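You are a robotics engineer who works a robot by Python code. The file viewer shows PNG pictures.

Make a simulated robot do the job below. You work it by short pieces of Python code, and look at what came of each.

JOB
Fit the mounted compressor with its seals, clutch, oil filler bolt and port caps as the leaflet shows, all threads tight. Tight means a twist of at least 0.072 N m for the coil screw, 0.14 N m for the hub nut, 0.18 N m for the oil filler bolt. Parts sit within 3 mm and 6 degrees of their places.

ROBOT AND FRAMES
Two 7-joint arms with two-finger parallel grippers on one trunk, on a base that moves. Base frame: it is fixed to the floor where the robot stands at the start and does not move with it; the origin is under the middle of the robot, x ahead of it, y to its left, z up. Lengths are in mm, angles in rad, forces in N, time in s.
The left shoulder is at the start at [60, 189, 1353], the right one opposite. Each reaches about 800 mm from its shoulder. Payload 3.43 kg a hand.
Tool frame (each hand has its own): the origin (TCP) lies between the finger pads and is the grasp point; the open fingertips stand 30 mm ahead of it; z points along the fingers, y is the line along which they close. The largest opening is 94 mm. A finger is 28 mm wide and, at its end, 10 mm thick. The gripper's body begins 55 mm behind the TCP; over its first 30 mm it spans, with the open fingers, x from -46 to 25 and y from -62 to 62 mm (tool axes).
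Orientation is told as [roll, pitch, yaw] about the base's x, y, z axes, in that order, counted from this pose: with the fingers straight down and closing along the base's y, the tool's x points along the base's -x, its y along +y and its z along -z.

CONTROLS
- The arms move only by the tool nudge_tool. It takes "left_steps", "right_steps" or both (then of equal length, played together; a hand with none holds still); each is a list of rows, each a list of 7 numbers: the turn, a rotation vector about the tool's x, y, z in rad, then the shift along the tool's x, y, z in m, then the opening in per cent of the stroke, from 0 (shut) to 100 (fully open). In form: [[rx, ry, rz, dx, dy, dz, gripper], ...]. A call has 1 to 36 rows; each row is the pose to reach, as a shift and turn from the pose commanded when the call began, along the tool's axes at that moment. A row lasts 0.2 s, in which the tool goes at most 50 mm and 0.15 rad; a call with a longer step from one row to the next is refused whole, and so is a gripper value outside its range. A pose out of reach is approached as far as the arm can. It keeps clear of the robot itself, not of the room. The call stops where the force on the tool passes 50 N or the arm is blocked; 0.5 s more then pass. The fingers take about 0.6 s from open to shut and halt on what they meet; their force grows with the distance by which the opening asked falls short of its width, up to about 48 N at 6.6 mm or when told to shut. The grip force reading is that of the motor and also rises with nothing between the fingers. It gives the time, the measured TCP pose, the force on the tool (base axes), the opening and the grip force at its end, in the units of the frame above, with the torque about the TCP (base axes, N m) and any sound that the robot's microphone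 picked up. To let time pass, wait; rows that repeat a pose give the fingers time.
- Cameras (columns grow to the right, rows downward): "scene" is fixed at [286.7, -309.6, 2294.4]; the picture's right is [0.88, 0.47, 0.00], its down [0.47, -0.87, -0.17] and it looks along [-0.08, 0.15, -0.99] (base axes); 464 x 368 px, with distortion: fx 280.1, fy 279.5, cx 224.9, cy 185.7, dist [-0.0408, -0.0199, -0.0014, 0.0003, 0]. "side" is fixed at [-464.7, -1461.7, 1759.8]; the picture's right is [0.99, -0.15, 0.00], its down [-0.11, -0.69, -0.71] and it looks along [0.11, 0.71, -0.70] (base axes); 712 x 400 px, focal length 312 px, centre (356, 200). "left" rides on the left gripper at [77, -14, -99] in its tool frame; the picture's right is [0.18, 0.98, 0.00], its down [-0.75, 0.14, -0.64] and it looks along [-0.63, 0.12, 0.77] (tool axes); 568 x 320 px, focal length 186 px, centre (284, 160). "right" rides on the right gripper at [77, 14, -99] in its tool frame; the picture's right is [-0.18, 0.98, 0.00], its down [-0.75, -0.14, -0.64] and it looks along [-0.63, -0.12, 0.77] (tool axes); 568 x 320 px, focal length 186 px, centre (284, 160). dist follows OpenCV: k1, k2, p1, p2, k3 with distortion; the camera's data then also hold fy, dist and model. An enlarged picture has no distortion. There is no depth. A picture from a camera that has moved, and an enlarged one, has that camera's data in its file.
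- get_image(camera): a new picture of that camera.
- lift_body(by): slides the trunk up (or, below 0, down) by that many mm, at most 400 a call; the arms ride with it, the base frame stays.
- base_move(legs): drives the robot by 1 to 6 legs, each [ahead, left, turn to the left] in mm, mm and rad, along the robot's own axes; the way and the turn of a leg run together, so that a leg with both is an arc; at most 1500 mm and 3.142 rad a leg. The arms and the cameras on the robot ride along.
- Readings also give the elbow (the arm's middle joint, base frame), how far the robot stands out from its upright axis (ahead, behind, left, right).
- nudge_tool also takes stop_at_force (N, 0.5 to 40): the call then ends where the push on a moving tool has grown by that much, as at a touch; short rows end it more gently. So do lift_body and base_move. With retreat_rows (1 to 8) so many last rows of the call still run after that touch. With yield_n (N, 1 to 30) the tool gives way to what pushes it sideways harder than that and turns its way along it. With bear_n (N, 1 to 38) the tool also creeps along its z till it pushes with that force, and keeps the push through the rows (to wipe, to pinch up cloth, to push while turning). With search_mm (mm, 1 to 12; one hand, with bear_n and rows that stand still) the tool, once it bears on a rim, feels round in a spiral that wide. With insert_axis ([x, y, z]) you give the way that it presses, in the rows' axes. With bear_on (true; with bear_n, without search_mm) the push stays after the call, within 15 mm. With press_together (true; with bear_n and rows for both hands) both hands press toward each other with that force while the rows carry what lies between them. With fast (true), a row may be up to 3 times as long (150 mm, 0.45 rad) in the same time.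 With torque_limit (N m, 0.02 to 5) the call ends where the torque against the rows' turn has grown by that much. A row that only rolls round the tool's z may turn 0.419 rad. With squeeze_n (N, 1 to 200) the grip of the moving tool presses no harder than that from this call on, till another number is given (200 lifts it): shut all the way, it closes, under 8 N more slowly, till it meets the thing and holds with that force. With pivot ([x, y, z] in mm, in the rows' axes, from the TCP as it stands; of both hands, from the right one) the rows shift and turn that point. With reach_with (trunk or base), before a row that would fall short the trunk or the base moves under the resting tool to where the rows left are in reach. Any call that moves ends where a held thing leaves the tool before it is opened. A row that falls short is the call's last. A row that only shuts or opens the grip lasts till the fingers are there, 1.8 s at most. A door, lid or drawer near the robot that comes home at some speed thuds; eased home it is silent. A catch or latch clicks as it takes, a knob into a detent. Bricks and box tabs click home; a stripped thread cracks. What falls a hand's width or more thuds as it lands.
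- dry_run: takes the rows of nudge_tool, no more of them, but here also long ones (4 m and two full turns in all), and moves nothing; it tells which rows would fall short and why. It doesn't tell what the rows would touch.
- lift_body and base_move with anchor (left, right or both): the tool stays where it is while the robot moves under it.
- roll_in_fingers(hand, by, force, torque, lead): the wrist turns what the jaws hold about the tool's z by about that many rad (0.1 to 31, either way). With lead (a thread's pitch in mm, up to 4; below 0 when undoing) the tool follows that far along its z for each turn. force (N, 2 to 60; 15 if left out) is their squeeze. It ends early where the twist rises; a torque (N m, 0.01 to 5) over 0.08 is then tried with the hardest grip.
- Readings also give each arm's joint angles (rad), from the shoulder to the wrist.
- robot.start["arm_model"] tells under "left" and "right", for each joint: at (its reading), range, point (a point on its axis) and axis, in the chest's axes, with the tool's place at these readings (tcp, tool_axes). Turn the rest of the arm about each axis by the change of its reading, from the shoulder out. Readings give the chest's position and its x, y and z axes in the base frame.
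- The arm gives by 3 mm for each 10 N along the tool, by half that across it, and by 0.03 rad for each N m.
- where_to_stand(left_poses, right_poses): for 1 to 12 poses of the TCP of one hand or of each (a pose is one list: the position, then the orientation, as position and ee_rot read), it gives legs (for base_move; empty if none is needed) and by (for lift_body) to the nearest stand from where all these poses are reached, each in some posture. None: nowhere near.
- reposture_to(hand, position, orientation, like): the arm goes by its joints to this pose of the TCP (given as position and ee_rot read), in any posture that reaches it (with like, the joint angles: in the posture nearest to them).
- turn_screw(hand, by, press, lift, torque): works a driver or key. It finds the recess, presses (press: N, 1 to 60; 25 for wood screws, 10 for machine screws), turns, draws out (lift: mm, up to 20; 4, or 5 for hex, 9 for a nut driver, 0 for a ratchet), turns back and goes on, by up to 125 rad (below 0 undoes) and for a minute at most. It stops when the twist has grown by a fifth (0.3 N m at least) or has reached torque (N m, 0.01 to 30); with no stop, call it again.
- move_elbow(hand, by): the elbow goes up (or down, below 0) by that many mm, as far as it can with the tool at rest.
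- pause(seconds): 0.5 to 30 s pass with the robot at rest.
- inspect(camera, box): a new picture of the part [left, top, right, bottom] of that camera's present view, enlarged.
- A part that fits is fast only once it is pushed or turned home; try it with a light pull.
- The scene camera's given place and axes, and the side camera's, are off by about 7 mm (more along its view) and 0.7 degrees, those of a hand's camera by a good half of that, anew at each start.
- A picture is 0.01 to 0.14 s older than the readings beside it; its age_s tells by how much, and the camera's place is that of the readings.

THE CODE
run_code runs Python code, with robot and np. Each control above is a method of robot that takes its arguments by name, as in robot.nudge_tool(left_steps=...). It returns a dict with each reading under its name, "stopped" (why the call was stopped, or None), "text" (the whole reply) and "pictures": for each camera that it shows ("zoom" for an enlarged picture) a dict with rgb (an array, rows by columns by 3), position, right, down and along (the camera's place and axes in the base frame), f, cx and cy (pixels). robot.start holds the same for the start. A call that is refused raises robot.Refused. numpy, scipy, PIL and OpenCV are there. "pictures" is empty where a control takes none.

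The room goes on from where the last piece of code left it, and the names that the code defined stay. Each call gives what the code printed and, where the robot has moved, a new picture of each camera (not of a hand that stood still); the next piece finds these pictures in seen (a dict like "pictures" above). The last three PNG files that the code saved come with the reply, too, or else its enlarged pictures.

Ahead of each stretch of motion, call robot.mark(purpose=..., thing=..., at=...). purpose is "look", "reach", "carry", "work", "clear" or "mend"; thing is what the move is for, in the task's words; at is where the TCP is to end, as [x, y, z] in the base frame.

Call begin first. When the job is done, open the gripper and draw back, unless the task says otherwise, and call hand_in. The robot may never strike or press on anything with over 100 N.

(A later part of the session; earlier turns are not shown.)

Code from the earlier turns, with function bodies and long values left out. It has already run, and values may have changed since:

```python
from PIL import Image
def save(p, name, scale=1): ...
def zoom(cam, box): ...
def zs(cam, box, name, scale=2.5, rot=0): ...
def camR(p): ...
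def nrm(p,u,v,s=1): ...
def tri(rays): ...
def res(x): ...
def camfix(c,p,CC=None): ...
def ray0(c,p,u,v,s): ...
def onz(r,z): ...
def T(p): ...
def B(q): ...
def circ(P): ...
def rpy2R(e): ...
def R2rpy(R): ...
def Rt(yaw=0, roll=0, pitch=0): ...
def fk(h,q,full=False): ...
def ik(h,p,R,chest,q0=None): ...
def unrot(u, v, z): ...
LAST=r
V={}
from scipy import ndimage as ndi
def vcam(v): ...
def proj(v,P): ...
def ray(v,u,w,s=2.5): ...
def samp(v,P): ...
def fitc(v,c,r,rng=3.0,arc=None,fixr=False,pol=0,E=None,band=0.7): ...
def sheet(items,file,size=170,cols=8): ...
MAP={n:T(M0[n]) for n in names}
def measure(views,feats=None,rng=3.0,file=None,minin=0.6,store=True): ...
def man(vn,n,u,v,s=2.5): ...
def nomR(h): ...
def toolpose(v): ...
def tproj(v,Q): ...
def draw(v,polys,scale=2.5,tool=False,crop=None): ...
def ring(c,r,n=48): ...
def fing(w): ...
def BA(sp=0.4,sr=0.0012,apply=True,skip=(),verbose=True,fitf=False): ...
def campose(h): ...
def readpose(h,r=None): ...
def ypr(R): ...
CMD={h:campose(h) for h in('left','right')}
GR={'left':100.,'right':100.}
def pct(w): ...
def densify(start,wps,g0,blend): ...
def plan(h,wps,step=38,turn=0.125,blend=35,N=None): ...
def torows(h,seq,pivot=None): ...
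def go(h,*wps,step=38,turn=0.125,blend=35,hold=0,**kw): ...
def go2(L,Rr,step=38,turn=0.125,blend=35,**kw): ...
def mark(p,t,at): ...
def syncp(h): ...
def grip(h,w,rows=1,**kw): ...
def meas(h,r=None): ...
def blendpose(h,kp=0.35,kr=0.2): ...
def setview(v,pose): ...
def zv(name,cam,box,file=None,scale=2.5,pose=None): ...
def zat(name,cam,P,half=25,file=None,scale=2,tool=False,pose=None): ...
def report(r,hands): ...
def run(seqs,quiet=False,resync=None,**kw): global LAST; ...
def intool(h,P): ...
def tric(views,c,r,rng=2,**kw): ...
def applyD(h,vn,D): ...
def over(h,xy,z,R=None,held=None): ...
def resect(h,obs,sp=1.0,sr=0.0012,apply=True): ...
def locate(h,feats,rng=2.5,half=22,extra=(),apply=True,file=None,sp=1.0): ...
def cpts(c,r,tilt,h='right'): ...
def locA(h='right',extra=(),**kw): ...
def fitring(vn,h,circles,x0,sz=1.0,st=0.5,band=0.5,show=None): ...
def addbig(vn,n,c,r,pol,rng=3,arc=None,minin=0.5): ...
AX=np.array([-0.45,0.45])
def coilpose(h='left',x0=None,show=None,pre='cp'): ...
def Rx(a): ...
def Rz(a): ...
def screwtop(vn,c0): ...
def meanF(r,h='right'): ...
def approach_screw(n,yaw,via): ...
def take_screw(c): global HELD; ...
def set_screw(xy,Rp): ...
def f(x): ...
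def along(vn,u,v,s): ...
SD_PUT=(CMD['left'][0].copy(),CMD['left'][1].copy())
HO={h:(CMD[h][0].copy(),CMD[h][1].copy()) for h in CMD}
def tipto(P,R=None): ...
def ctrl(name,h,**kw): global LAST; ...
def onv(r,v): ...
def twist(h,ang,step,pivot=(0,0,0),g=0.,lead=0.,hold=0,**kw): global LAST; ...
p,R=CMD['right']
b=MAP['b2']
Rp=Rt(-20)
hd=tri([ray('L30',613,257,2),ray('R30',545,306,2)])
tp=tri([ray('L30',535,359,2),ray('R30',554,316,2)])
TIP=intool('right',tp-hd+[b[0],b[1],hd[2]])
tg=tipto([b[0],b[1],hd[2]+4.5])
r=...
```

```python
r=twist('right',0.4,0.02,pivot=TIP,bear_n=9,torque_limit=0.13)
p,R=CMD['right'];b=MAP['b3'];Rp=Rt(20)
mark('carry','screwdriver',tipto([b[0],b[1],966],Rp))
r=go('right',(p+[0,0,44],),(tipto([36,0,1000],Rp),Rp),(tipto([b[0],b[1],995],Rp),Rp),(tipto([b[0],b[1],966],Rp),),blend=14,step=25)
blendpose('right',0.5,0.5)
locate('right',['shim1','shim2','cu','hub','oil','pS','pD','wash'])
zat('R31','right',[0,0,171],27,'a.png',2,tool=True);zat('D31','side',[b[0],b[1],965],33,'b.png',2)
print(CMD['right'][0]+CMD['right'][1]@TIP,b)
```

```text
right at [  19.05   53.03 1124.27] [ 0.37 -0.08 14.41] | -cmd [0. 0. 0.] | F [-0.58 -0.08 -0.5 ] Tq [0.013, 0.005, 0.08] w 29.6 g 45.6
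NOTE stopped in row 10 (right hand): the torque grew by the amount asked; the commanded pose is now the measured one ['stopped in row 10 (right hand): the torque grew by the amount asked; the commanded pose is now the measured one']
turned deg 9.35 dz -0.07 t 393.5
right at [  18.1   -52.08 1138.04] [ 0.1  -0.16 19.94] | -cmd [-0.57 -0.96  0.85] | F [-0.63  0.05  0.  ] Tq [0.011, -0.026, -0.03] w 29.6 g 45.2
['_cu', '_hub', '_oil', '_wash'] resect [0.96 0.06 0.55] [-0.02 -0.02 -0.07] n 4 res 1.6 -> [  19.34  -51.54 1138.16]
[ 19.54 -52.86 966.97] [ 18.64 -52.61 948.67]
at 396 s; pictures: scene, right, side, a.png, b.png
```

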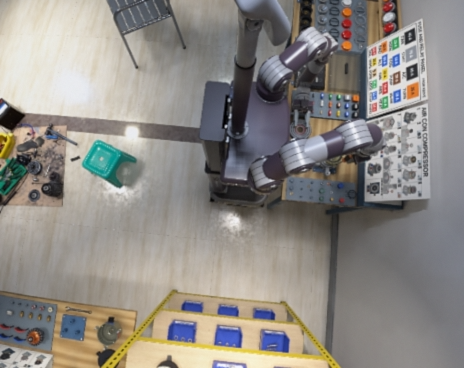

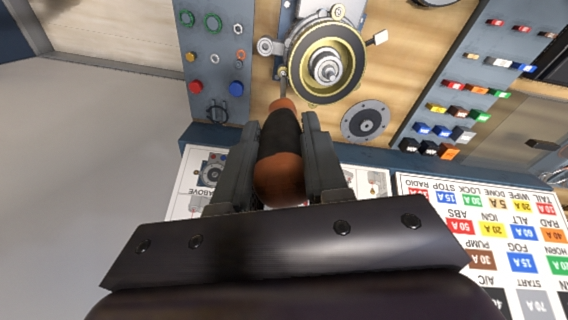

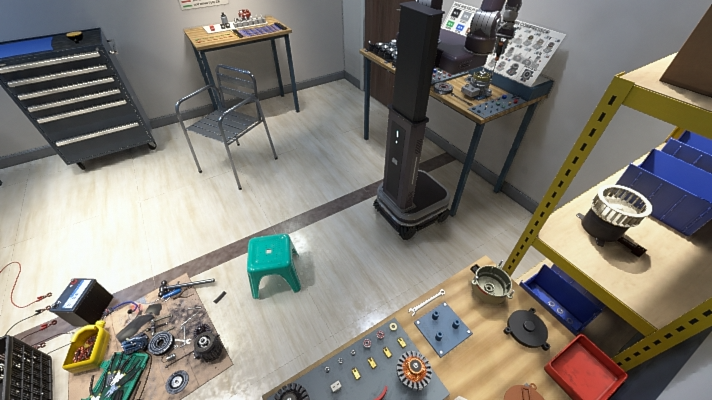

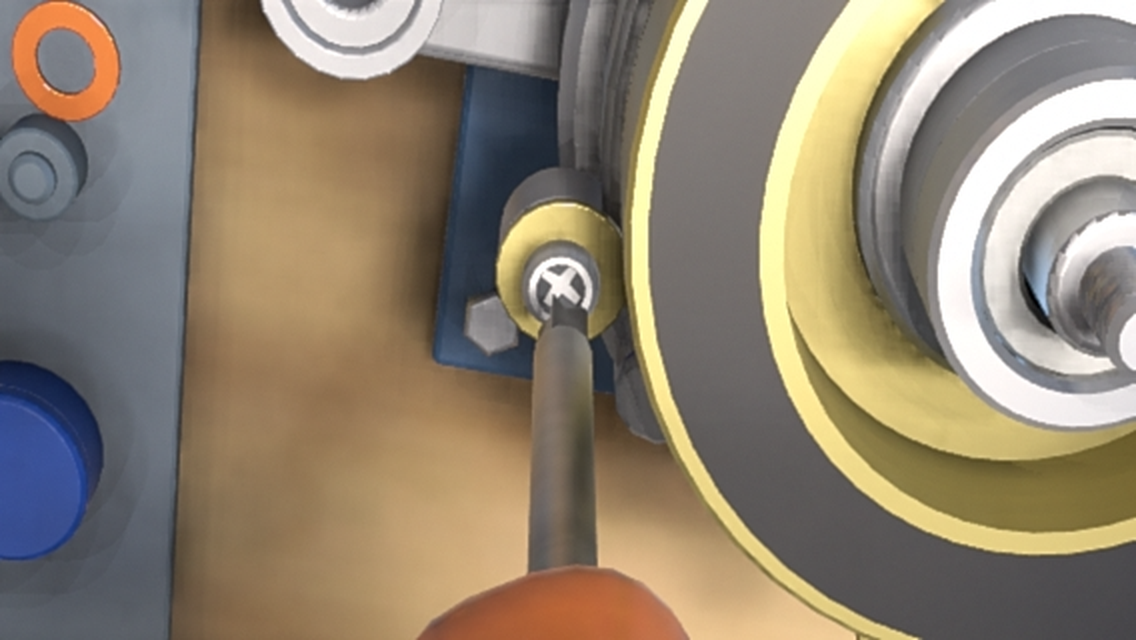

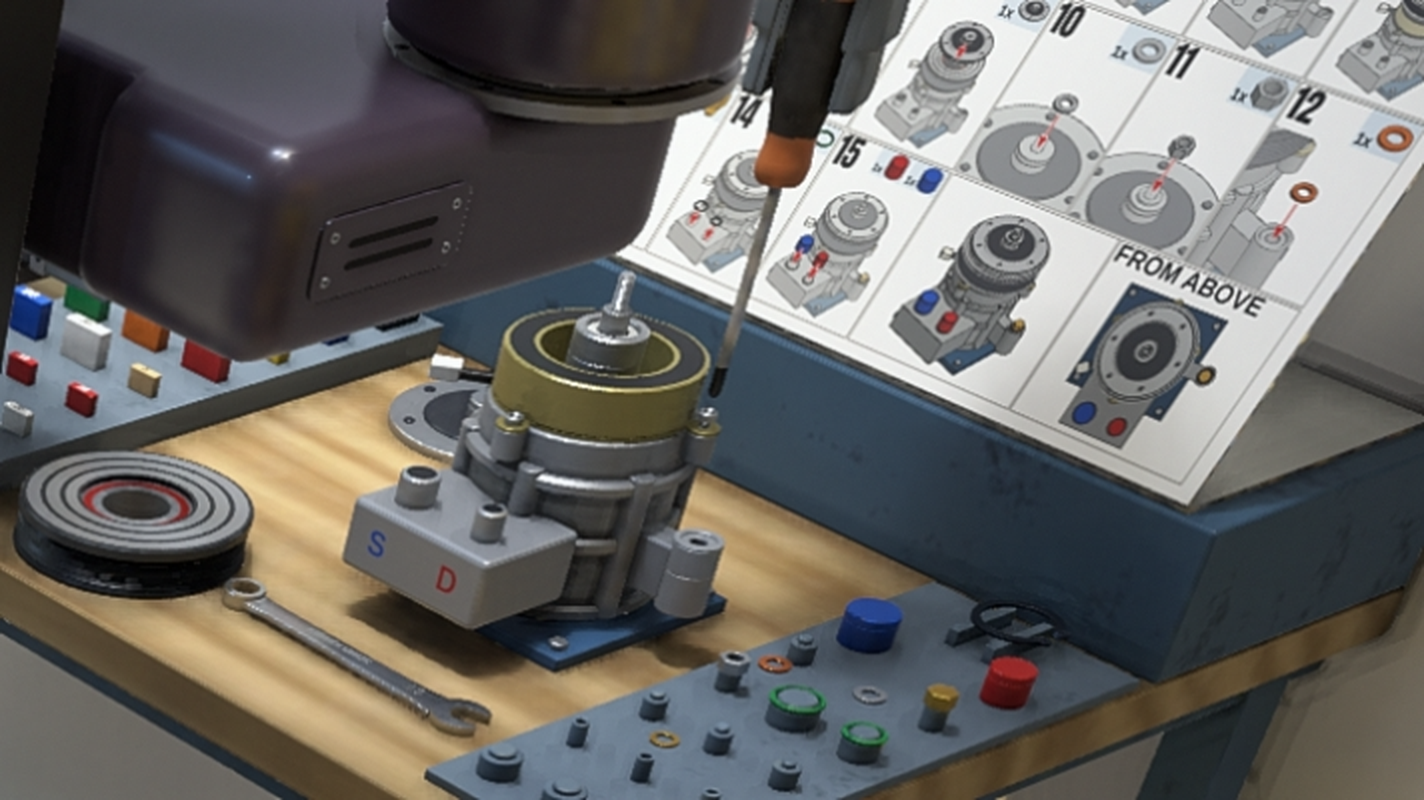

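```python
tg=tipto([b[0],b[1],963.8]);mark('work','coil screw',tg)
r=go('right',(tg,),quiet=True)
for i in range(3):
    r=ctrl('turn_screw','right',by=50,press=10,lift=4,torque=0.14);print(r['time'])
    if r['stopped'] or 'amiss' in r['text']: break
if r['stopped']=='the twist has grown':
    r=twist('right',0.4,0.02,pivot=TIP,bear_n=9,torque_limit=0.13)
zat('D31','side',[b[0],b[1],965],33);Image.fromarray(V['D31']['rgb'][130:270,230:480]).resize((1000,560),Image.LANCZOS).save('a.png')
```

```text
right at [  17.71  -52.68 1132.68] [  0.38  -0.34 -95.02] | -cmd [0. 0. 0.] | F [-0.54  0.01 -0.5 ] Tq [-0.041, 0.006, -0.03] w 29.6 g 45.2
NOTE None ['turned: 13.788']
458.7
right at [  17.58  -53.17 1129.6 ] [  0.34  -0.7  -75.85] | -cmd [0. 0. 0.] | F [-0.56 -0.3  -0.8 ] Tq [-0.033, 0.025, -0.02] w 29.6 g 45.1
NOTE None ['turned: 15.935']
506.2
right at [  18.33  -52.65 1124.12] [  0.22  -0.93 -68.43] | -cmd [0. 0. 0.] | F [1.43 0.04 0.2 ] Tq [-0.006, -0.041, 0.0] w 29.6 g 45.2
NOTE the twist has grown ['turned: 2.932', 'stopped: the twist has grown']
515.7
right at [  19.16  -51.21 1124.19] [  0.02  -1.01 -74.49] | -cmd [0. 0. 0.] | F [-0.42  0.29 -1.  ] Tq [0.03, 0.02, 0.0] w 29.6 g 44.4
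NOTE stopped in row 7 (right hand): the torque grew by the amount asked; the commanded pose is now the measured one ['stopped in row 7 (right hand): the torque grew by the amount asked; the commanded pose is now the measured one']
turned deg 6.07 dz 0.07 t 517.5
at 517 s; pictures: scene, right, side, a.png
```

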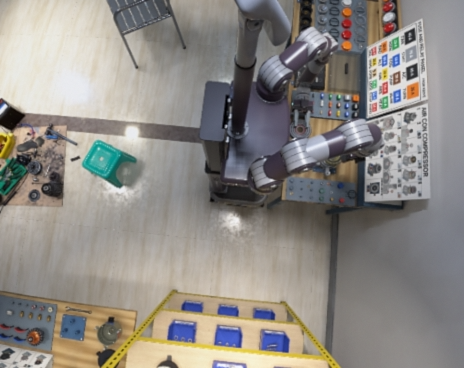

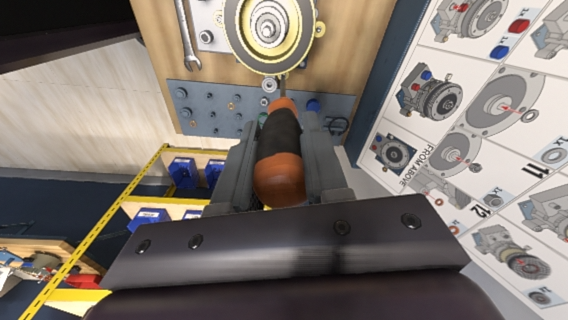

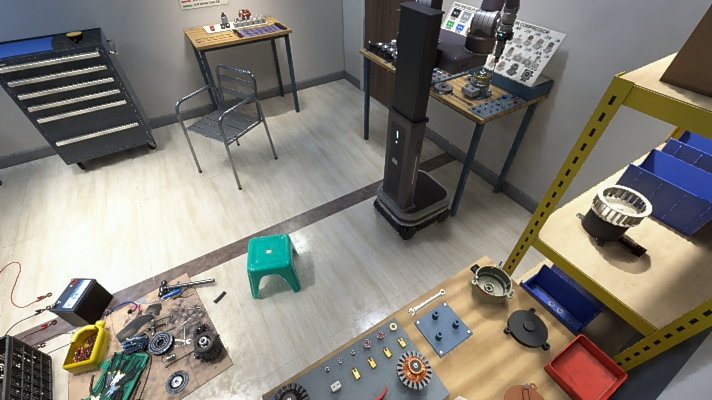

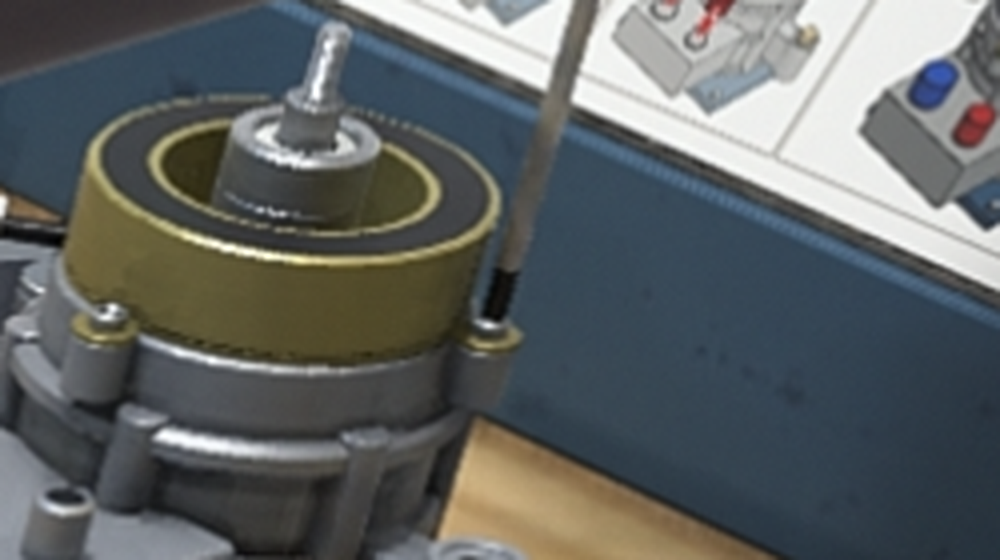

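```python
p,R=CMD['right'];hr=HO['right'][0];hl=HO['left'][0]
mark('carry','screwdriver',hr)
r=go2([(hl+[-8,85,-15],HO['left'][1],pct(46)),(hl+[0,45,0],)],[(p+[0,0,45],),([-80,-45,1165],Rt(-30)),(hr+[0,0,15],Rt(0)),(hr,Rt(0))],blend=18)
blendpose('left',0.4,0.3);blendpose('right',0.4,0.3)
locate('right',['shim1','shim2','cu','hub','oil','pS','pD','wash'])
col=CMD['right'][0]+CMD['right'][1]@[0.2,-0.5,56.0];print('collar',col)
zv('L32','left',[200,0,400,175]);zv('R32','right',[230,40,430,160],'a.png',1.6)
p,R=toolpose('L32');print(intool('left',col))
Image.fromarray(draw('L32',[[col+[0,0,40],col-[0,0,110]]],1.6)).save('b.png')
```

```text
left at [-144.58   47.36 1059.91] [129.86 -89.95 139.75] | -cmd [0.76 0.53 0.03] | F [-0.8  -0.09 -0.8 ] Tq [0.001, -0.022, -0.03] w 45.0 g 0.0
right at [-146.89  -19.55 1116.61] [-0.17 -0.11  0.03] | -cmd [-0.59 -0.55 -0.39] | F [-0.7  0.4 -1.4] Tq [-0.011, 0.026, -0.03] w 29.6 g 44.8
['_shim1', '_shim2', '_hub', '_pS'] resect [-0.37 -0.39  0.21] [-0.04 -0.02 -0.05] n 4 res 1.1 -> [-146.91  -19.61 1117.05]
collar [-147.06  -20.2  1061.06]
[-1.16 -1.88 67.25]
at 521 s; pictures: scene, right, left, side, a.png, b.png
```

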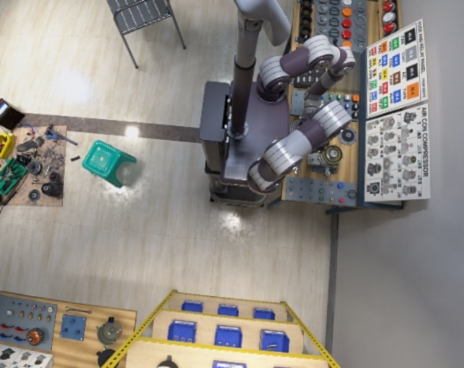

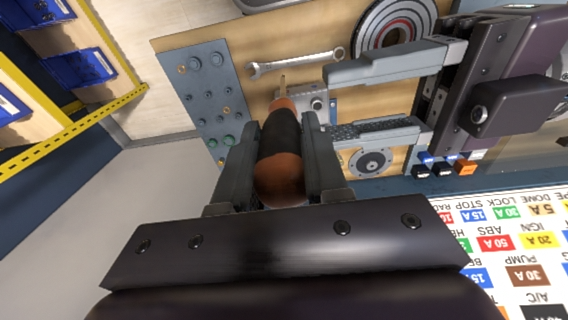

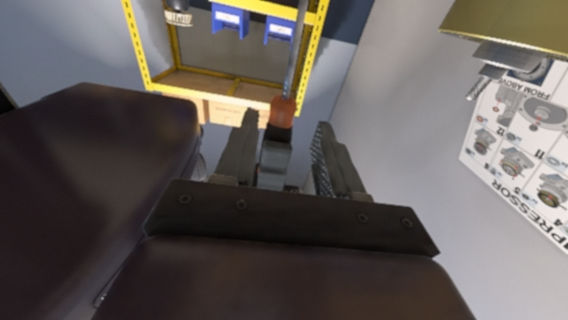

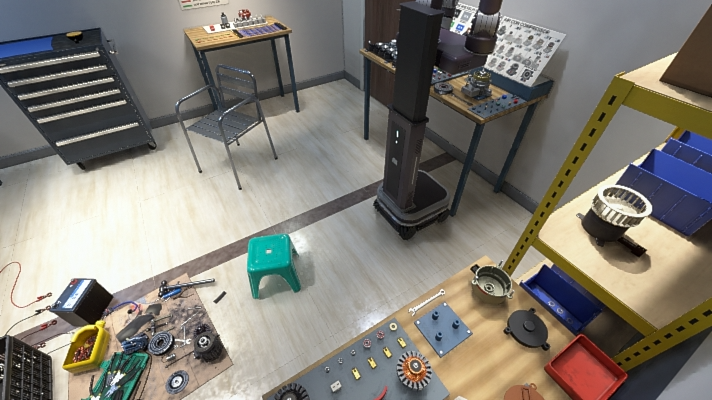

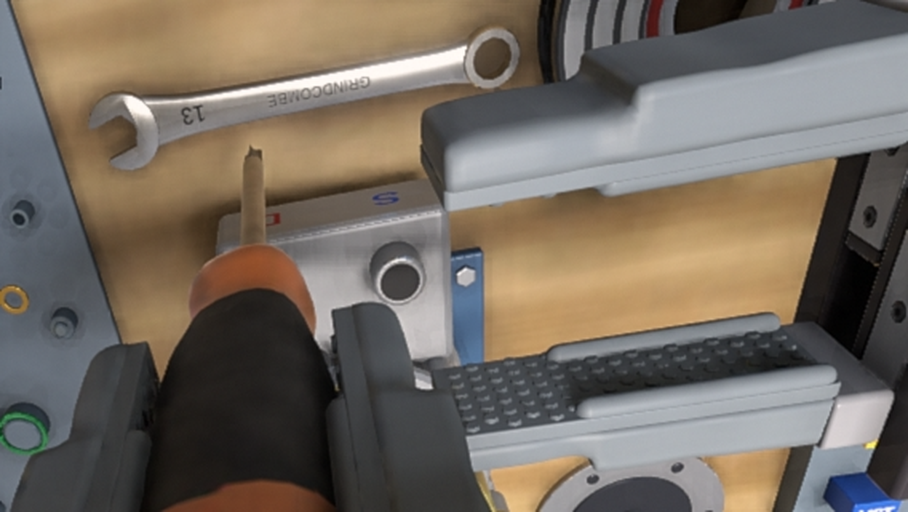

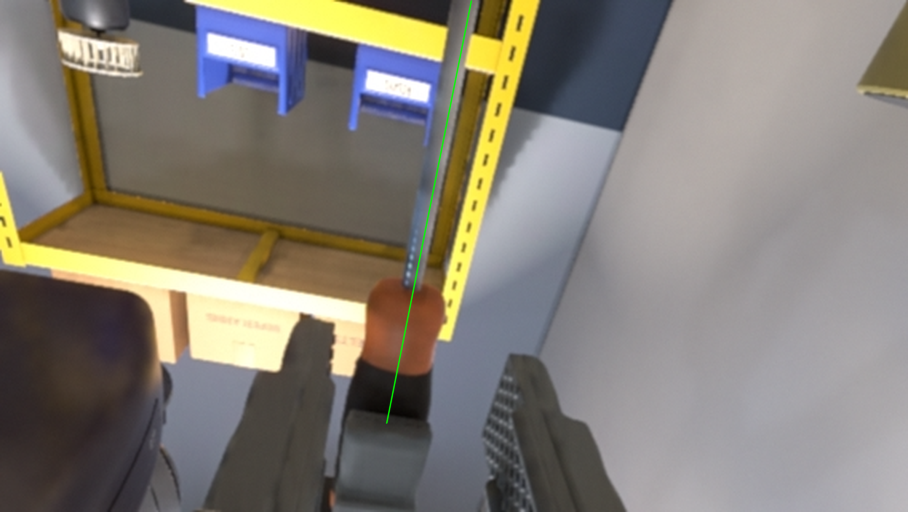

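```python
Rl=HO['left'][1];tg=col+[-0.3,0,0]-Rl[:,2]*22.3
mark('reach','screwdriver',tg)
r=go('left',(tg,Rl),step=22,quiet=True)
r=grip('left',0,squeeze_n=200);print('right F',r['right_ft_force'],r['right_torque'])
r=grip('right',46,rows=2,quiet=True)
pr=CMD['right'][0];PG,Rg=SD_PUT
mark('carry','screwdriver',PG)
sr=plan('right',[(pr+[0,0,90],),([-100,-130,1195],Rt(35)),([-100,-170,1150],Rt(60),pct(48))],blend=20,N=12)
sl=plan('left',[(np.array([-180,-10,1010]),Rx(-35)@Rt(-90)),(PG+[0,0,60],Rg),(PG+[0,0,7],Rg)],38,0.125,25)
sl=[(CMD['left'][0],CMD['left'][1],0.)]*4+sl;sr+=[sr[-1]]*(len(sl)-len(sr))
r=run({'left':sl,'right':sr})
blendpose('left',0.4,0.3);blendpose('right',0.4,0.3)
r=go('left',(PG+[0,0,-1],Rg),step=2.5,stop_at_force=2.5)
zv('t','left',[170,0,400,175],'a.png',1.3)
```

```text
left at [-148.44    1.58 1061.49] [-89.56 -89.91  -0.35] | -cmd [-1.09 -0.52  0.43] | F [ 1.58 -2.41 -0.4 ] Tq [-0.102, -0.011, -0.01] w 26.7 g 48.3
right F [-0.8, 0.4, -1.0] [0.17, 0.2, 0.03]
left at [-191.29  -13.64  889.15] [ -0.04  -3.07 -90.29] | -cmd [ 0.11 -0.92 -0.02] | F [-0.58  0.68 -0.2 ] Tq [0.013, 0.005, 0.0] w 26.8 g 47.9
right at [ -98.58 -170.04 1149.67] [-0.21 -0.   60.15] | -cmd [ 1.42 -0.04 -0.33] | F [ 0.54 -0.77  0.4 ] Tq [0.037, -0.016, 0.02] w 47.7 g 0.0
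left at [-191.13  -12.59  884.53] [  0.    -3.12 -90.34] | -cmd [0.27 0.13 3.37] | F [ 1.13 -0.15  0.6 ] Tq [-0.017, -0.015, -0.04] w 26.8 g 48.1
NOTE stopped in row 4 (left hand): the force on the tool changed by as much as was asked; the commanded pose now lies on the row's line, as far along as the tool got ["stopped in row 4 (left hand): the force on the tool changed by as much as was asked; the commanded pose now lies on the row's line, as far along as the tool got"]
at 530 s; pictures: scene, right, left, side, a.png
```

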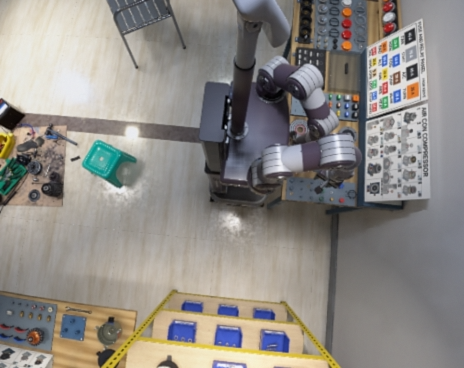

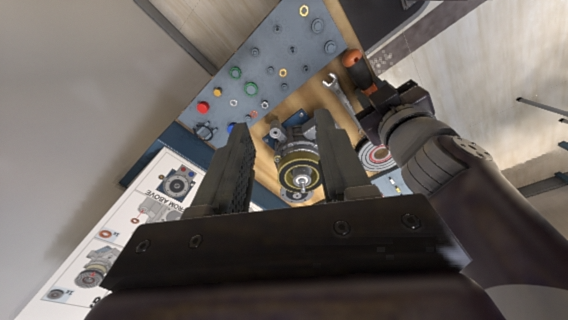

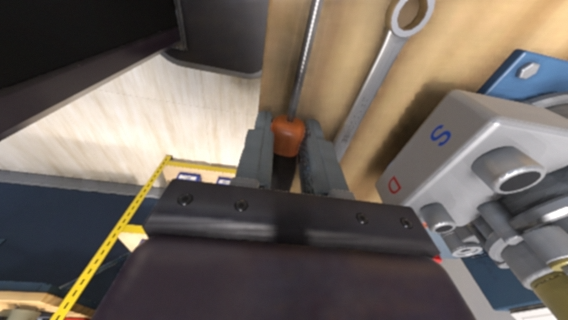

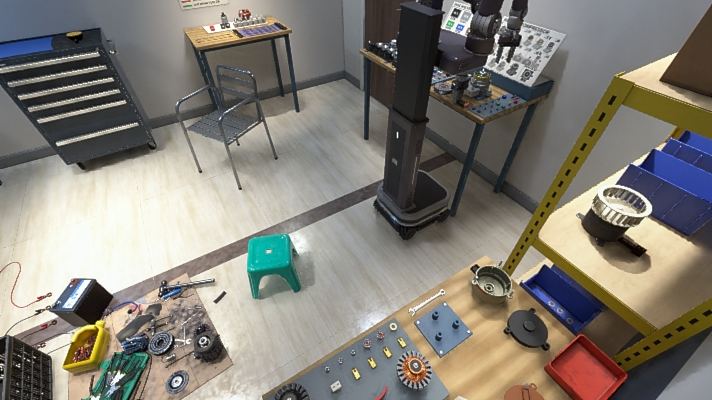

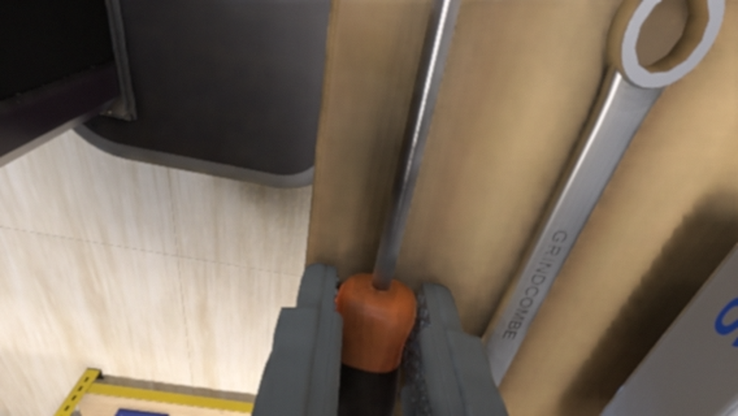

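```python
mark('clear','screwdriver',CMD['left'][0]+[0,0,60])
r=grip('left',42,rows=2,quiet=True)
PU=np.array([-146.0,149.3]);pl=CMD['left'][0]
wl=[(pl+[0,0,75],None,pct(44)),([-152,190,975],Rt(-90),pct(46)),([PU[0],PU[1]+73,965],Rt(-90)),([PU[0],PU[1]+73,925],)]
wr=[([-120,-110,1110],Rt(80)),([PU[0],PU[1]-85,1020],Rt(90),pct(46)),([PU[0],PU[1]-73,965],),([PU[0],PU[1]-73,925],)]
sl=plan('left',wl,blend=25,N=11);sr=[(CMD['right'][0],CMD['right'][1],GR['right'])]*2+plan('right',wr,blend=25,N=12);sl+=[sl[-1]]*3
print([round(float(np.linalg.norm((a[0]-b_[0])[:2]))) for a,b_ in zip(sl,sr)])
ext=lambda s,sg,R:[(np.array([u,v+sg*65,z]),R,pct(46)) for u,v,z in[(PU[0],PU[1],885),(PU[0],PU[1],1055),(-70,75,1055),(0,0,1055),(0,0,992)]]
print(robot.dry_run(left_steps=torows('left',sl+ext(sl,1,Rt(-90))),right_steps=torows('right',sr+ext(sr,-1,Rt(90))))['text'][:1500])
```

```text
[182, 183, 190, 197, 206, 208, 208, 209, 205, 174, 153, 147, 146, 146]
every row is in reach
at 530 s; pictures: scene, left, side
```

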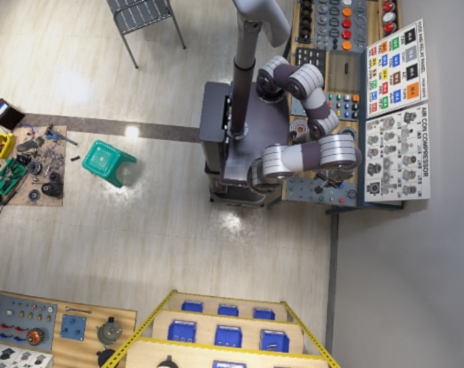

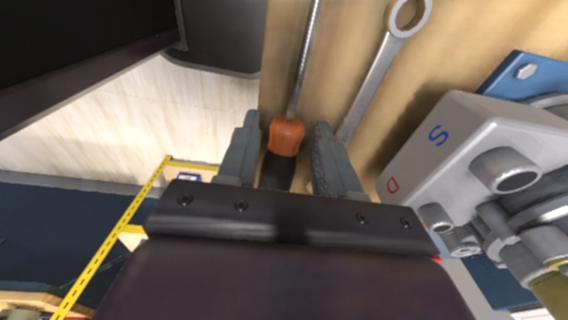

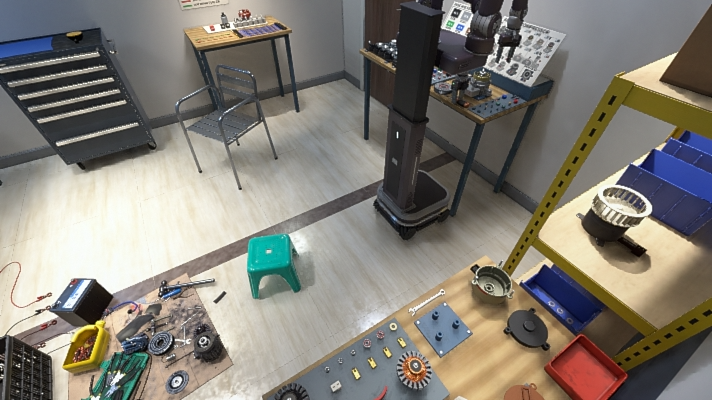

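```python
mark('reach','pulley',[PU[0],PU[1]+68,884])
r=run({'left':sl,'right':sr})
blendpose('left',0.5,0.4);blendpose('right',0.5,0.4)
zat('L33','left',[*PU,876],75,'a.png',2);zat('R33','right',[*PU,876],75,'b.png',2)
```

```text
left at [-146.31  221.57  924.34] [  0.21  -0.26 -89.96] | -cmd [-0.31 -0.73 -0.66] | F [ 0.25 -0.43 -0.3 ] Tq [0.012, 0.028, -0.02] w 45.0 g 0.1
right at [-146.1    75.24  923.5 ] [-0.07  0.18 89.97] | -cmd [-0.1  -1.06 -1.5 ] | F [-0.5  0.1  0.3] Tq [-0.035, -0.007, -0.01] w 46.4 g 0.0
at 534 s; pictures: scene, right, left, side, a.png, b.png
```

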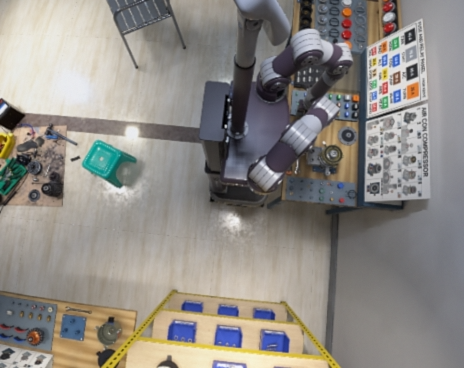

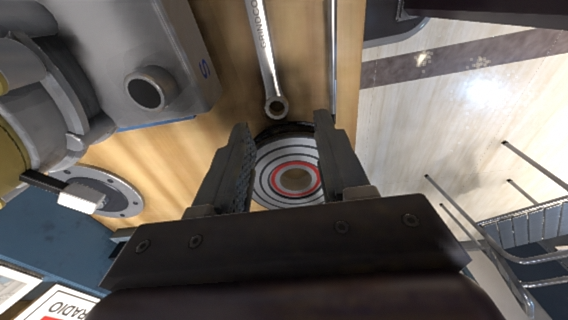

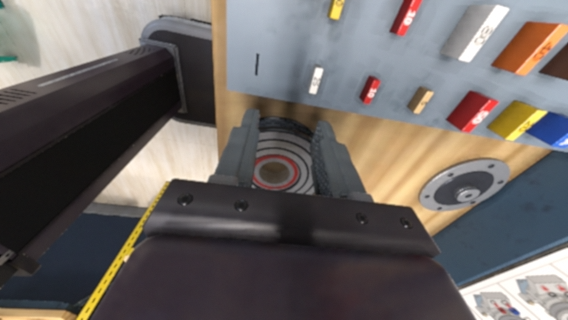

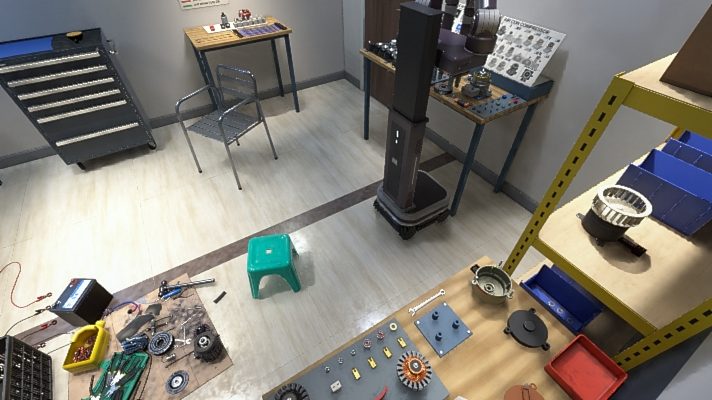

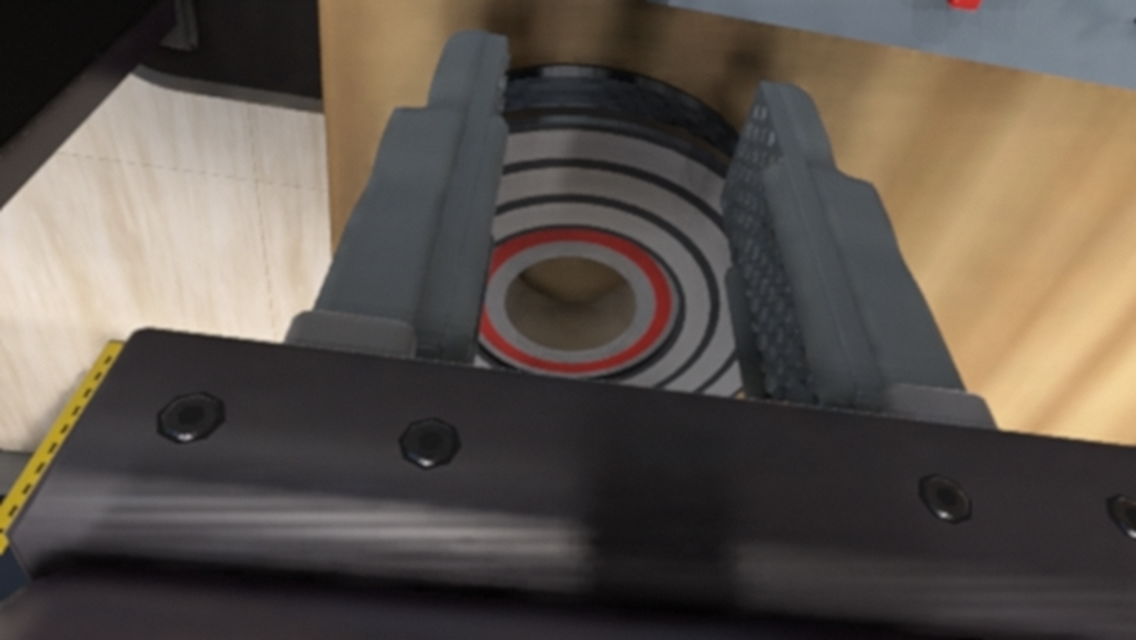

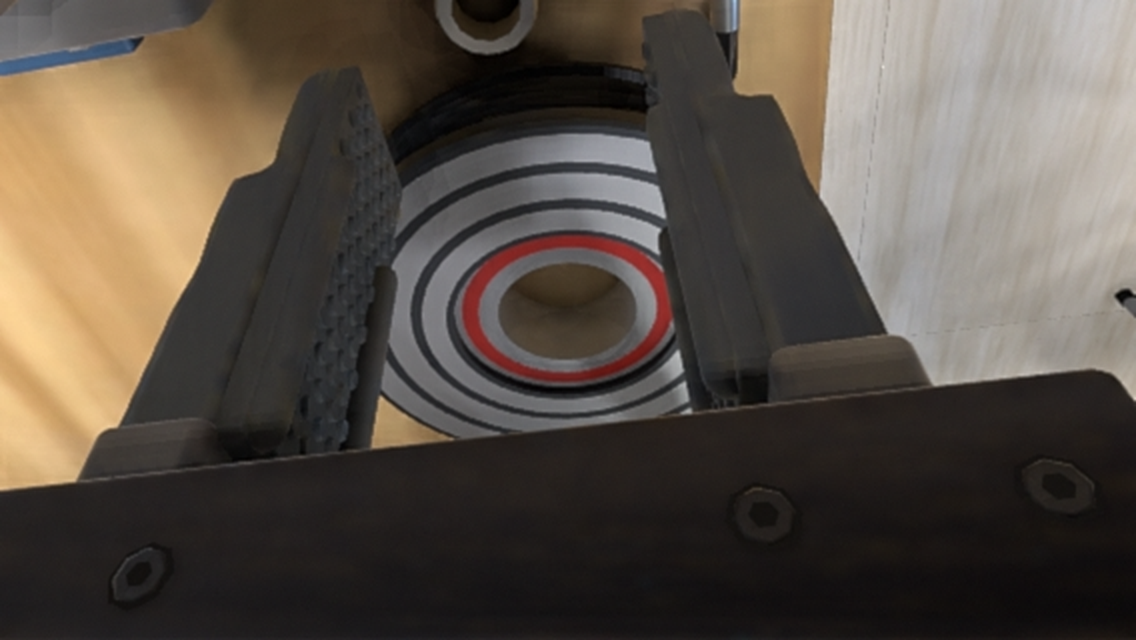

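```python
zat('L33b','left',[*PU,874],36);zat('R33b','right',[*PU,874],36)
for r_,pol in((22.3,-1),(26,0)):
    P,e,its=tric(['L33b','R33b'],[*PU,874.5],r_,2.5,pol=pol,band=1.5);P,e,its=tric(['L33b','R33b'],P,r_,1.5,pol=pol,band=1.5);print(r_,P,e,[i[0] for i in its])
BR=P.copy();sheet(its,'a.png',400)
for vn,arc in(('L33',[55,125]),('R33',[235,305])):
    for r_,pol in((57,-1),(48.5,1),(39,1),(30.3,1)):
        out=[]
        for z in(877,879):
            f=fitc(vn,[*BR[:2],z],r_,0.3,arc=arc,pol=pol,band=2.0)
            if f: out.append(round(abs(f['c'][1]+(1 if vn=='L33' else -1)*f['r']-BR[1]),1))
        print(vn,r_,out)
print('R bottom edge',onz(ray('R33',570,64,2),850.5)-BR,'top edge',onz(ray('R33',570,118,2),877.5)-BR,'flange low',onz(ray('R33',570,108,2),873)-BR)
print('L bottom edge',onz(ray('L33',565,64,2),850.5)-BR,'tray edge',onz(ray('L33',800,28,2),866))
```

```text
22.3 [-147.04  148.24  874.86] [np.float64(1.02), np.float64(1.02)] ['L33b 23.23 0.22', 'R33b 22.49 1.00']
26 [-144.9   149.72  873.71] [np.float64(1.03), np.float64(1.03)] ['L33b 25.69 0.39', 'R33b 26.95 0.62']
L33 57 [np.float64(59.1), np.float64(56.7)]
L33 48.5 [np.float64(47.8), np.float64(49.0)]
L33 39 [np.float64(37.8), np.float64(39.4)]
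L33 30.3 [np.float64(29.8), np.float64(31.1)]
R33 57 [np.float64(57.1), np.float64(58.4)]
R33 48.5 [np.float64(49.9), np.float64(48.0)]
R33 39 [np.float64(40.0), np.float64(41.5)]
R33 30.3 [np.float64(31.0), np.float64(29.3)]
R bottom edge [-11.26 -57.7  -23.21] top edge [-10.25 -60.35   3.79] flange low [-10.42 -59.9   -0.71]
L bottom edge [-11.86  60.07 -23.21] tray edge [-109.36  235.17  866.  ]
at 534 s; pictures: a.png
```

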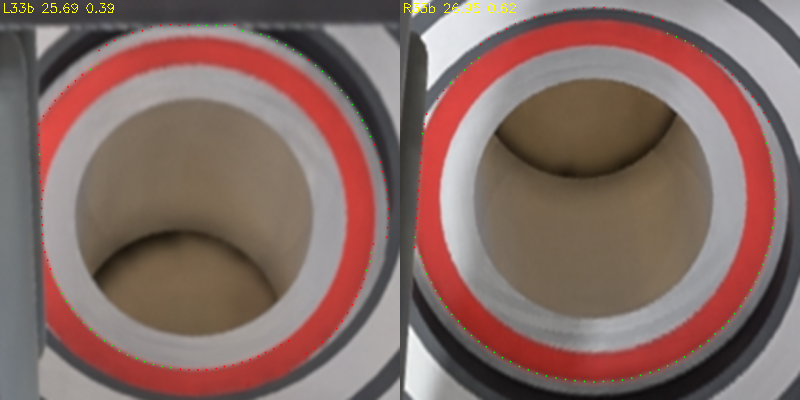

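```python
def bore(views,c,rng=3):
    P,e,its=tric(views,c,17.6,rng,pol=1);P,e,its=tric(views,P,17.6,1.2,pol=1);print('bore',P,e,[i[0] for i in its]);return P
BR=bore(['L33b','R33b'],[-146.5,149,874])
for vn in('L33b','R33b'): print(fitc(vn,BR,17.6,1.2,pol=1)['c'])
def radial(vn,c,ang,z,r0,r1):
    rr=np.arange(r0,r1,0.1);a=np.radians(ang);P=np.c_[c[0]+rr*np.cos(a),c[1]+rr*np.sin(a),z+0*rr][None]
    im,_=samp(vn,P);g=np.gradient(ndi.gaussian_filter1d(im[0].mean(-1),2));from scipy.signal import find_peaks
    k,_=find_peaks(np.abs(g),height=0.8,distance=5);return [round(float(rr[i]*np.sign(g[i])),1) for i in k]
for z in(876,877,878): print(z,radial('L33',BR,90,z,27,64),radial('R33',BR,270,z,27,64),radial('R33b',BR,90,z,27,45))
```

```text
bore [-145.7   150.97  872.32] [np.float64(0.06), np.float64(0.06)] ['L33b 17.73 1.00', 'R33b 17.90 1.00']
[-145.64  150.96  872.32]
[-145.76  150.96  872.32]
876 [-29.5, 31.2, -37.4, 40.0, -47.3, 50.0, -57.4, 59.1, -60.8] [-30.0, 31.4, -37.8, 40.6, 46.7, -47.7, 50.6, -57.7, -59.7, -61.5] [28.2, 30.4, -31.4, 35.6, -36.5, -38.4, 39.4, -40.3, -42.8]
877 [-27.3, -30.3, 32.0, -38.2, 40.7, -48.0, 50.6, -58.0, 59.7, -61.4] [-27.3, -30.8, 32.3, -38.6, 41.3, 47.4, -48.4, 51.3, -58.4, 59.4, -60.3, -62.1] [27.2, 29.1, -30.1, 34.2, -35.1, -37.0, 38.0, -38.9, -41.5]
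878 [-27.5, -31.1, 32.7, -38.9, 41.4, -48.6, 51.3, -58.6, 60.3, -62.0] [-27.9, -31.7, 33.1, -39.3, 42.1, 48.2, -49.2, 51.9, -59.0, 60.0, -60.9] [27.9, -28.8, 32.9, -33.8, -35.7, 36.6, -37.5, -40.1]
at 534 s; pictures: none, as the robot has not moved
```

```python
print('tray foot',onz(ray('L0c',1065,62),849.5),onz(ray('L0c',997,790),849.5))
print('tray top',tri([ray('L0c',1100,72),ray('S0b',158,66,3)]),onz(ray('L33',700,10,2),866),onz(ray('L33',1100,80,2),866))
print('S foot',onz(ray('S0b',153,84,3),849.5),onz(ray('S0b',1350,196,3),849.5))
print('spanner ring',onz(ray('R33',485,10,2),858),'sd tip',onz(ray('R33',733,78,2),853))
print(CMD['left'][0],CMD['right'][0])
```

```text
tray foot [-197.81  236.69  849.5 ] [-38.34 237.56 849.5 ]
tray top [-202.9   228.28  885.05] [-131.39  235.15  866.  ] [-38.93 235.69 866.  ]
S foot [-197.07  238.24  849.5 ] [173.05 237.04 849.5 ]
spanner ring [-140.62   72.14  858.  ] sd tip [-192.53  101.11  853.  ]
[-146.15  221.93  924.67] [-146.05   75.77  924.25]
at 534 s; pictures: none, as the robot has not moved
```

```python
g=pct(52.5);u0=BR[0]
r=go2([([u0,219.9,915],Rt(-90),g),([u0,219.9,883.5],)],[([u0,81.3,915],Rt(90),g),([u0,81.3,883.5],)],step=12,blend=4,stop_at_force=6)
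if not r['stopped']:
    mark('work','pulley',[u0,218,883.5])
    r=run({h:[(CMD[h][0],CMD[h][1],g)]*8 for h in('left','right')},bear_n=26,press_together=True,resync=False)
    print(meanF(r,'left'),meanF(r,'right'))
```

```text
left at [-146.02  219.83  883.14] [  0.05  -0.4  -89.97] | -cmd [-0.32 -0.07 -0.36] | F [ 0.25  1.09 -0.4 ] Tq [-0.008, -0.018, 0.01] w 52.9 g 0.2
right at [-145.27   80.94  883.78] [ 0.06  0.3  89.94] | -cmd [ 0.43 -0.36  0.28] | F [ 0.37 -0.16  0.2 ] Tq [0.015, -0.017, 0.02] w 52.3 g 0.1
left at [-145.61  215.24  884.08] [ -0.07   0.13 -90.45] | -cmd [ 0.1  -4.66  0.58] | F [-5.24 29.38  2.8 ] Tq [0.341, -0.015, -0.33] w 54.2 g 6.1
right at [-146.15   80.4   883.44] [ 0.2  0.9 89.3] | -cmd [-0.45 -0.9  -0.06] | F [  5.05 -25.72   4.7 ] Tq [-0.23, 0.022, -0.29] w 53.4 g 5.7
[-4.84 25.19  2.2 ] [  4.13 -21.21   4.96]
at 538 s; pictures: scene, right, left, side
```

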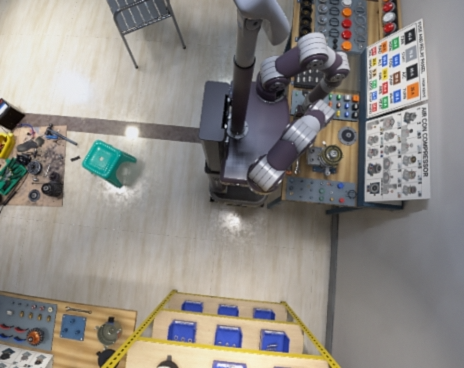

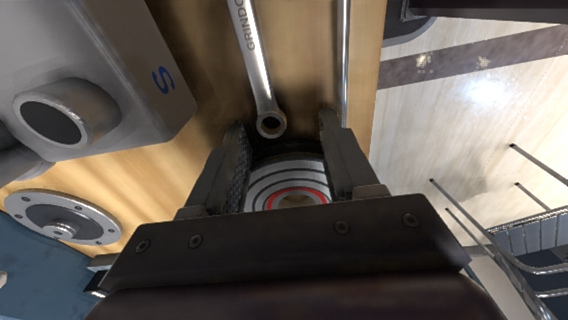

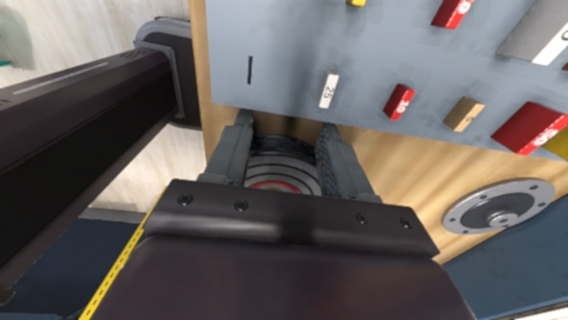

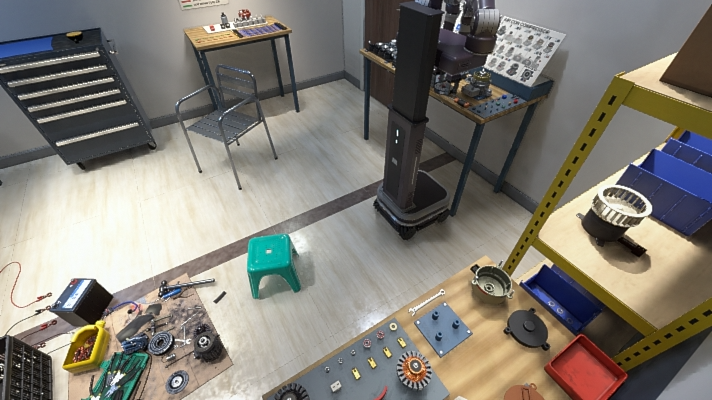

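```python
RB={'left':Rt(-90),'right':Rt(90)}
def both(wps,step=25,blend=20,hold=0,press=26,**kw):
    global LAST
    CMD['x']=(np.zeros(3),np.eye(3));GR['x']=0;sq=plan('x',[(w,) for w in wps],step,0.1,blend);CMD.pop('x');sq+=[sq[-1]]*hold
    rows={h+'_steps':[[0,0,0,*map(float,RB[h].T@s[0]/1000),GR[h]] for s in sq] for h in RB}
    if press: kw.update(bear_n=press,press_together=True)
    r=robot.nudge_tool(**rows,**kw);LAST=r
    for h in RB: CMD[h]=meas(h)
    report(r,RB)
    if 'left_mean force' in r: print('mean',meanF(r,'left'),meanF(r,'right'),'sum',meanF(r,'left')+meanF(r,'right'))
    return r
mark('carry','pulley',[0,68,994])
r=both([[0,0,14]],step=6,hold=2)
zat('D34','side',[*PU,880],33,'a.png',1.5)
```

```text
left at [-145.47  214.63  895.51] [ -0.16   0.64 -90.56] | -cmd [0. 0. 0.] | F [-5.45 25.56 -5.1 ] Tq [0.537, 0.087, -0.38] w 54.2 g 5.9
right at [-147.72   80.03  894.01] [ 0.48  1.23 89.25] | -cmd [0. 0. 0.] | F [  4.96 -26.44  -3.4 ] Tq [-0.259, -0.021, -0.27] w 53.4 g 5.9
mean [-4.87 26.01 -5.44] [  4.68 -26.44  -2.26] sum [-0.19 -0.43 -7.7 ]
at 539 s; pictures: scene, right, left, side, a.png
```

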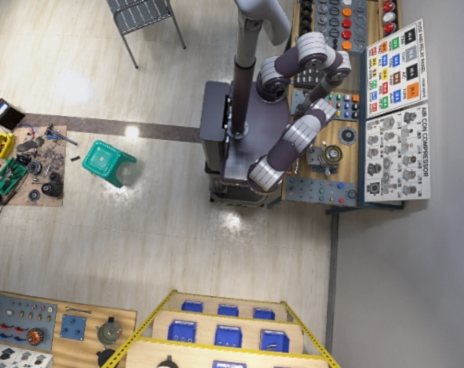

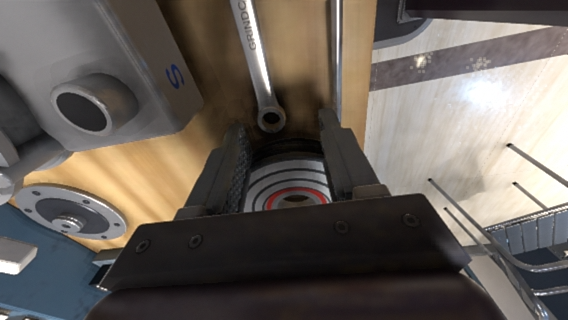

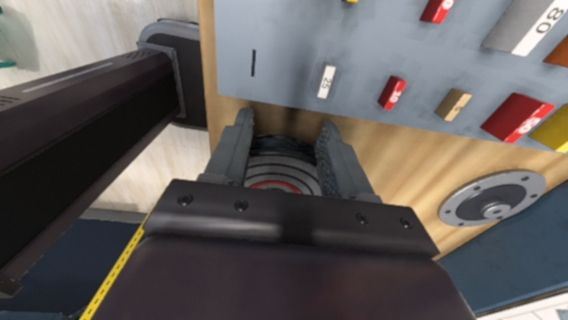

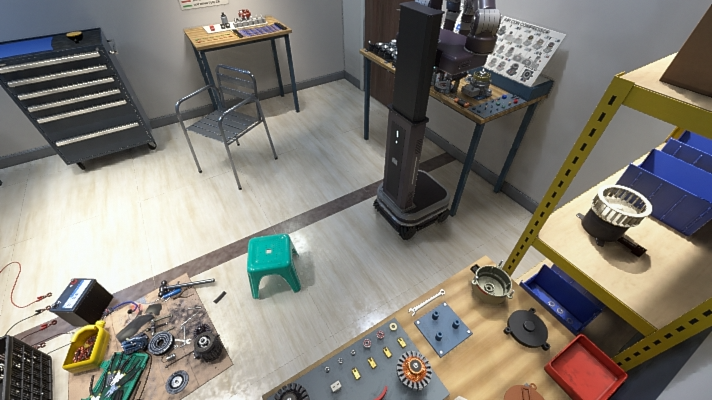

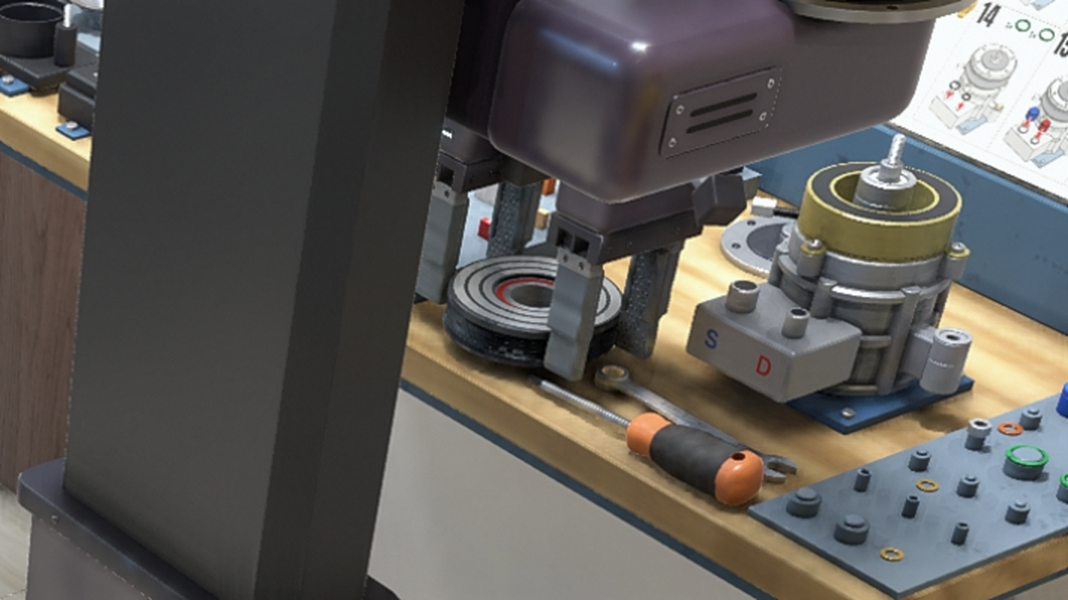

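```python
mid=(CMD['left'][0]+CMD['right'][0])/2;d=np.r_[AX-mid[:2],0];print(mid,d)
r=both([[0,0,165],d+[0,0,165],d+[0,0,138]],step=26,blend=18,hold=1)
locate('left',['hub','pS','pD']);locate('right',['oil','pS','pD','cu','wash','shim2'])
zv('L35','left',[180,60,400,200],'a.png',2);zv('R35','right',[170,60,390,215],'b.png',2)
```

```text
[-146.6   147.33  894.76] [ 146.15 -146.88    0.  ]
left at [   0.2    45.68 1034.27] [ -0.08  -2.01 -89.91] | -cmd [0. 0. 0.] | F [-0.01 20.97 -0.7 ] Tq [-1.277, -0.066, 0.01] w 52.8 g 0.0
right at [   0.69  -40.74 1033.77] [ 0.   -1.93 89.95] | -cmd [0. 0. 0.] | F [ -0.52 -21.18   1.3 ] Tq [1.368, 0.049, -0.04] w 52.5 g 0.0
NOTE None ['heard: thud']
['_pS', '_pD'] resect [-0.13  0.45 -0.51] [ 0.01 -0.   -0.  ] n 2 res 0.3 -> [   0.08   46.13 1033.76]
['_oil', '_pS', '_pD'] resect [-0.36  1.1  -0.06] [ 0.01  0.01 -0.12] n 3 res 0.5 -> [   0.33  -39.64 1033.71]
at 544 s; pictures: scene, right, left, side, a.png, b.png
```

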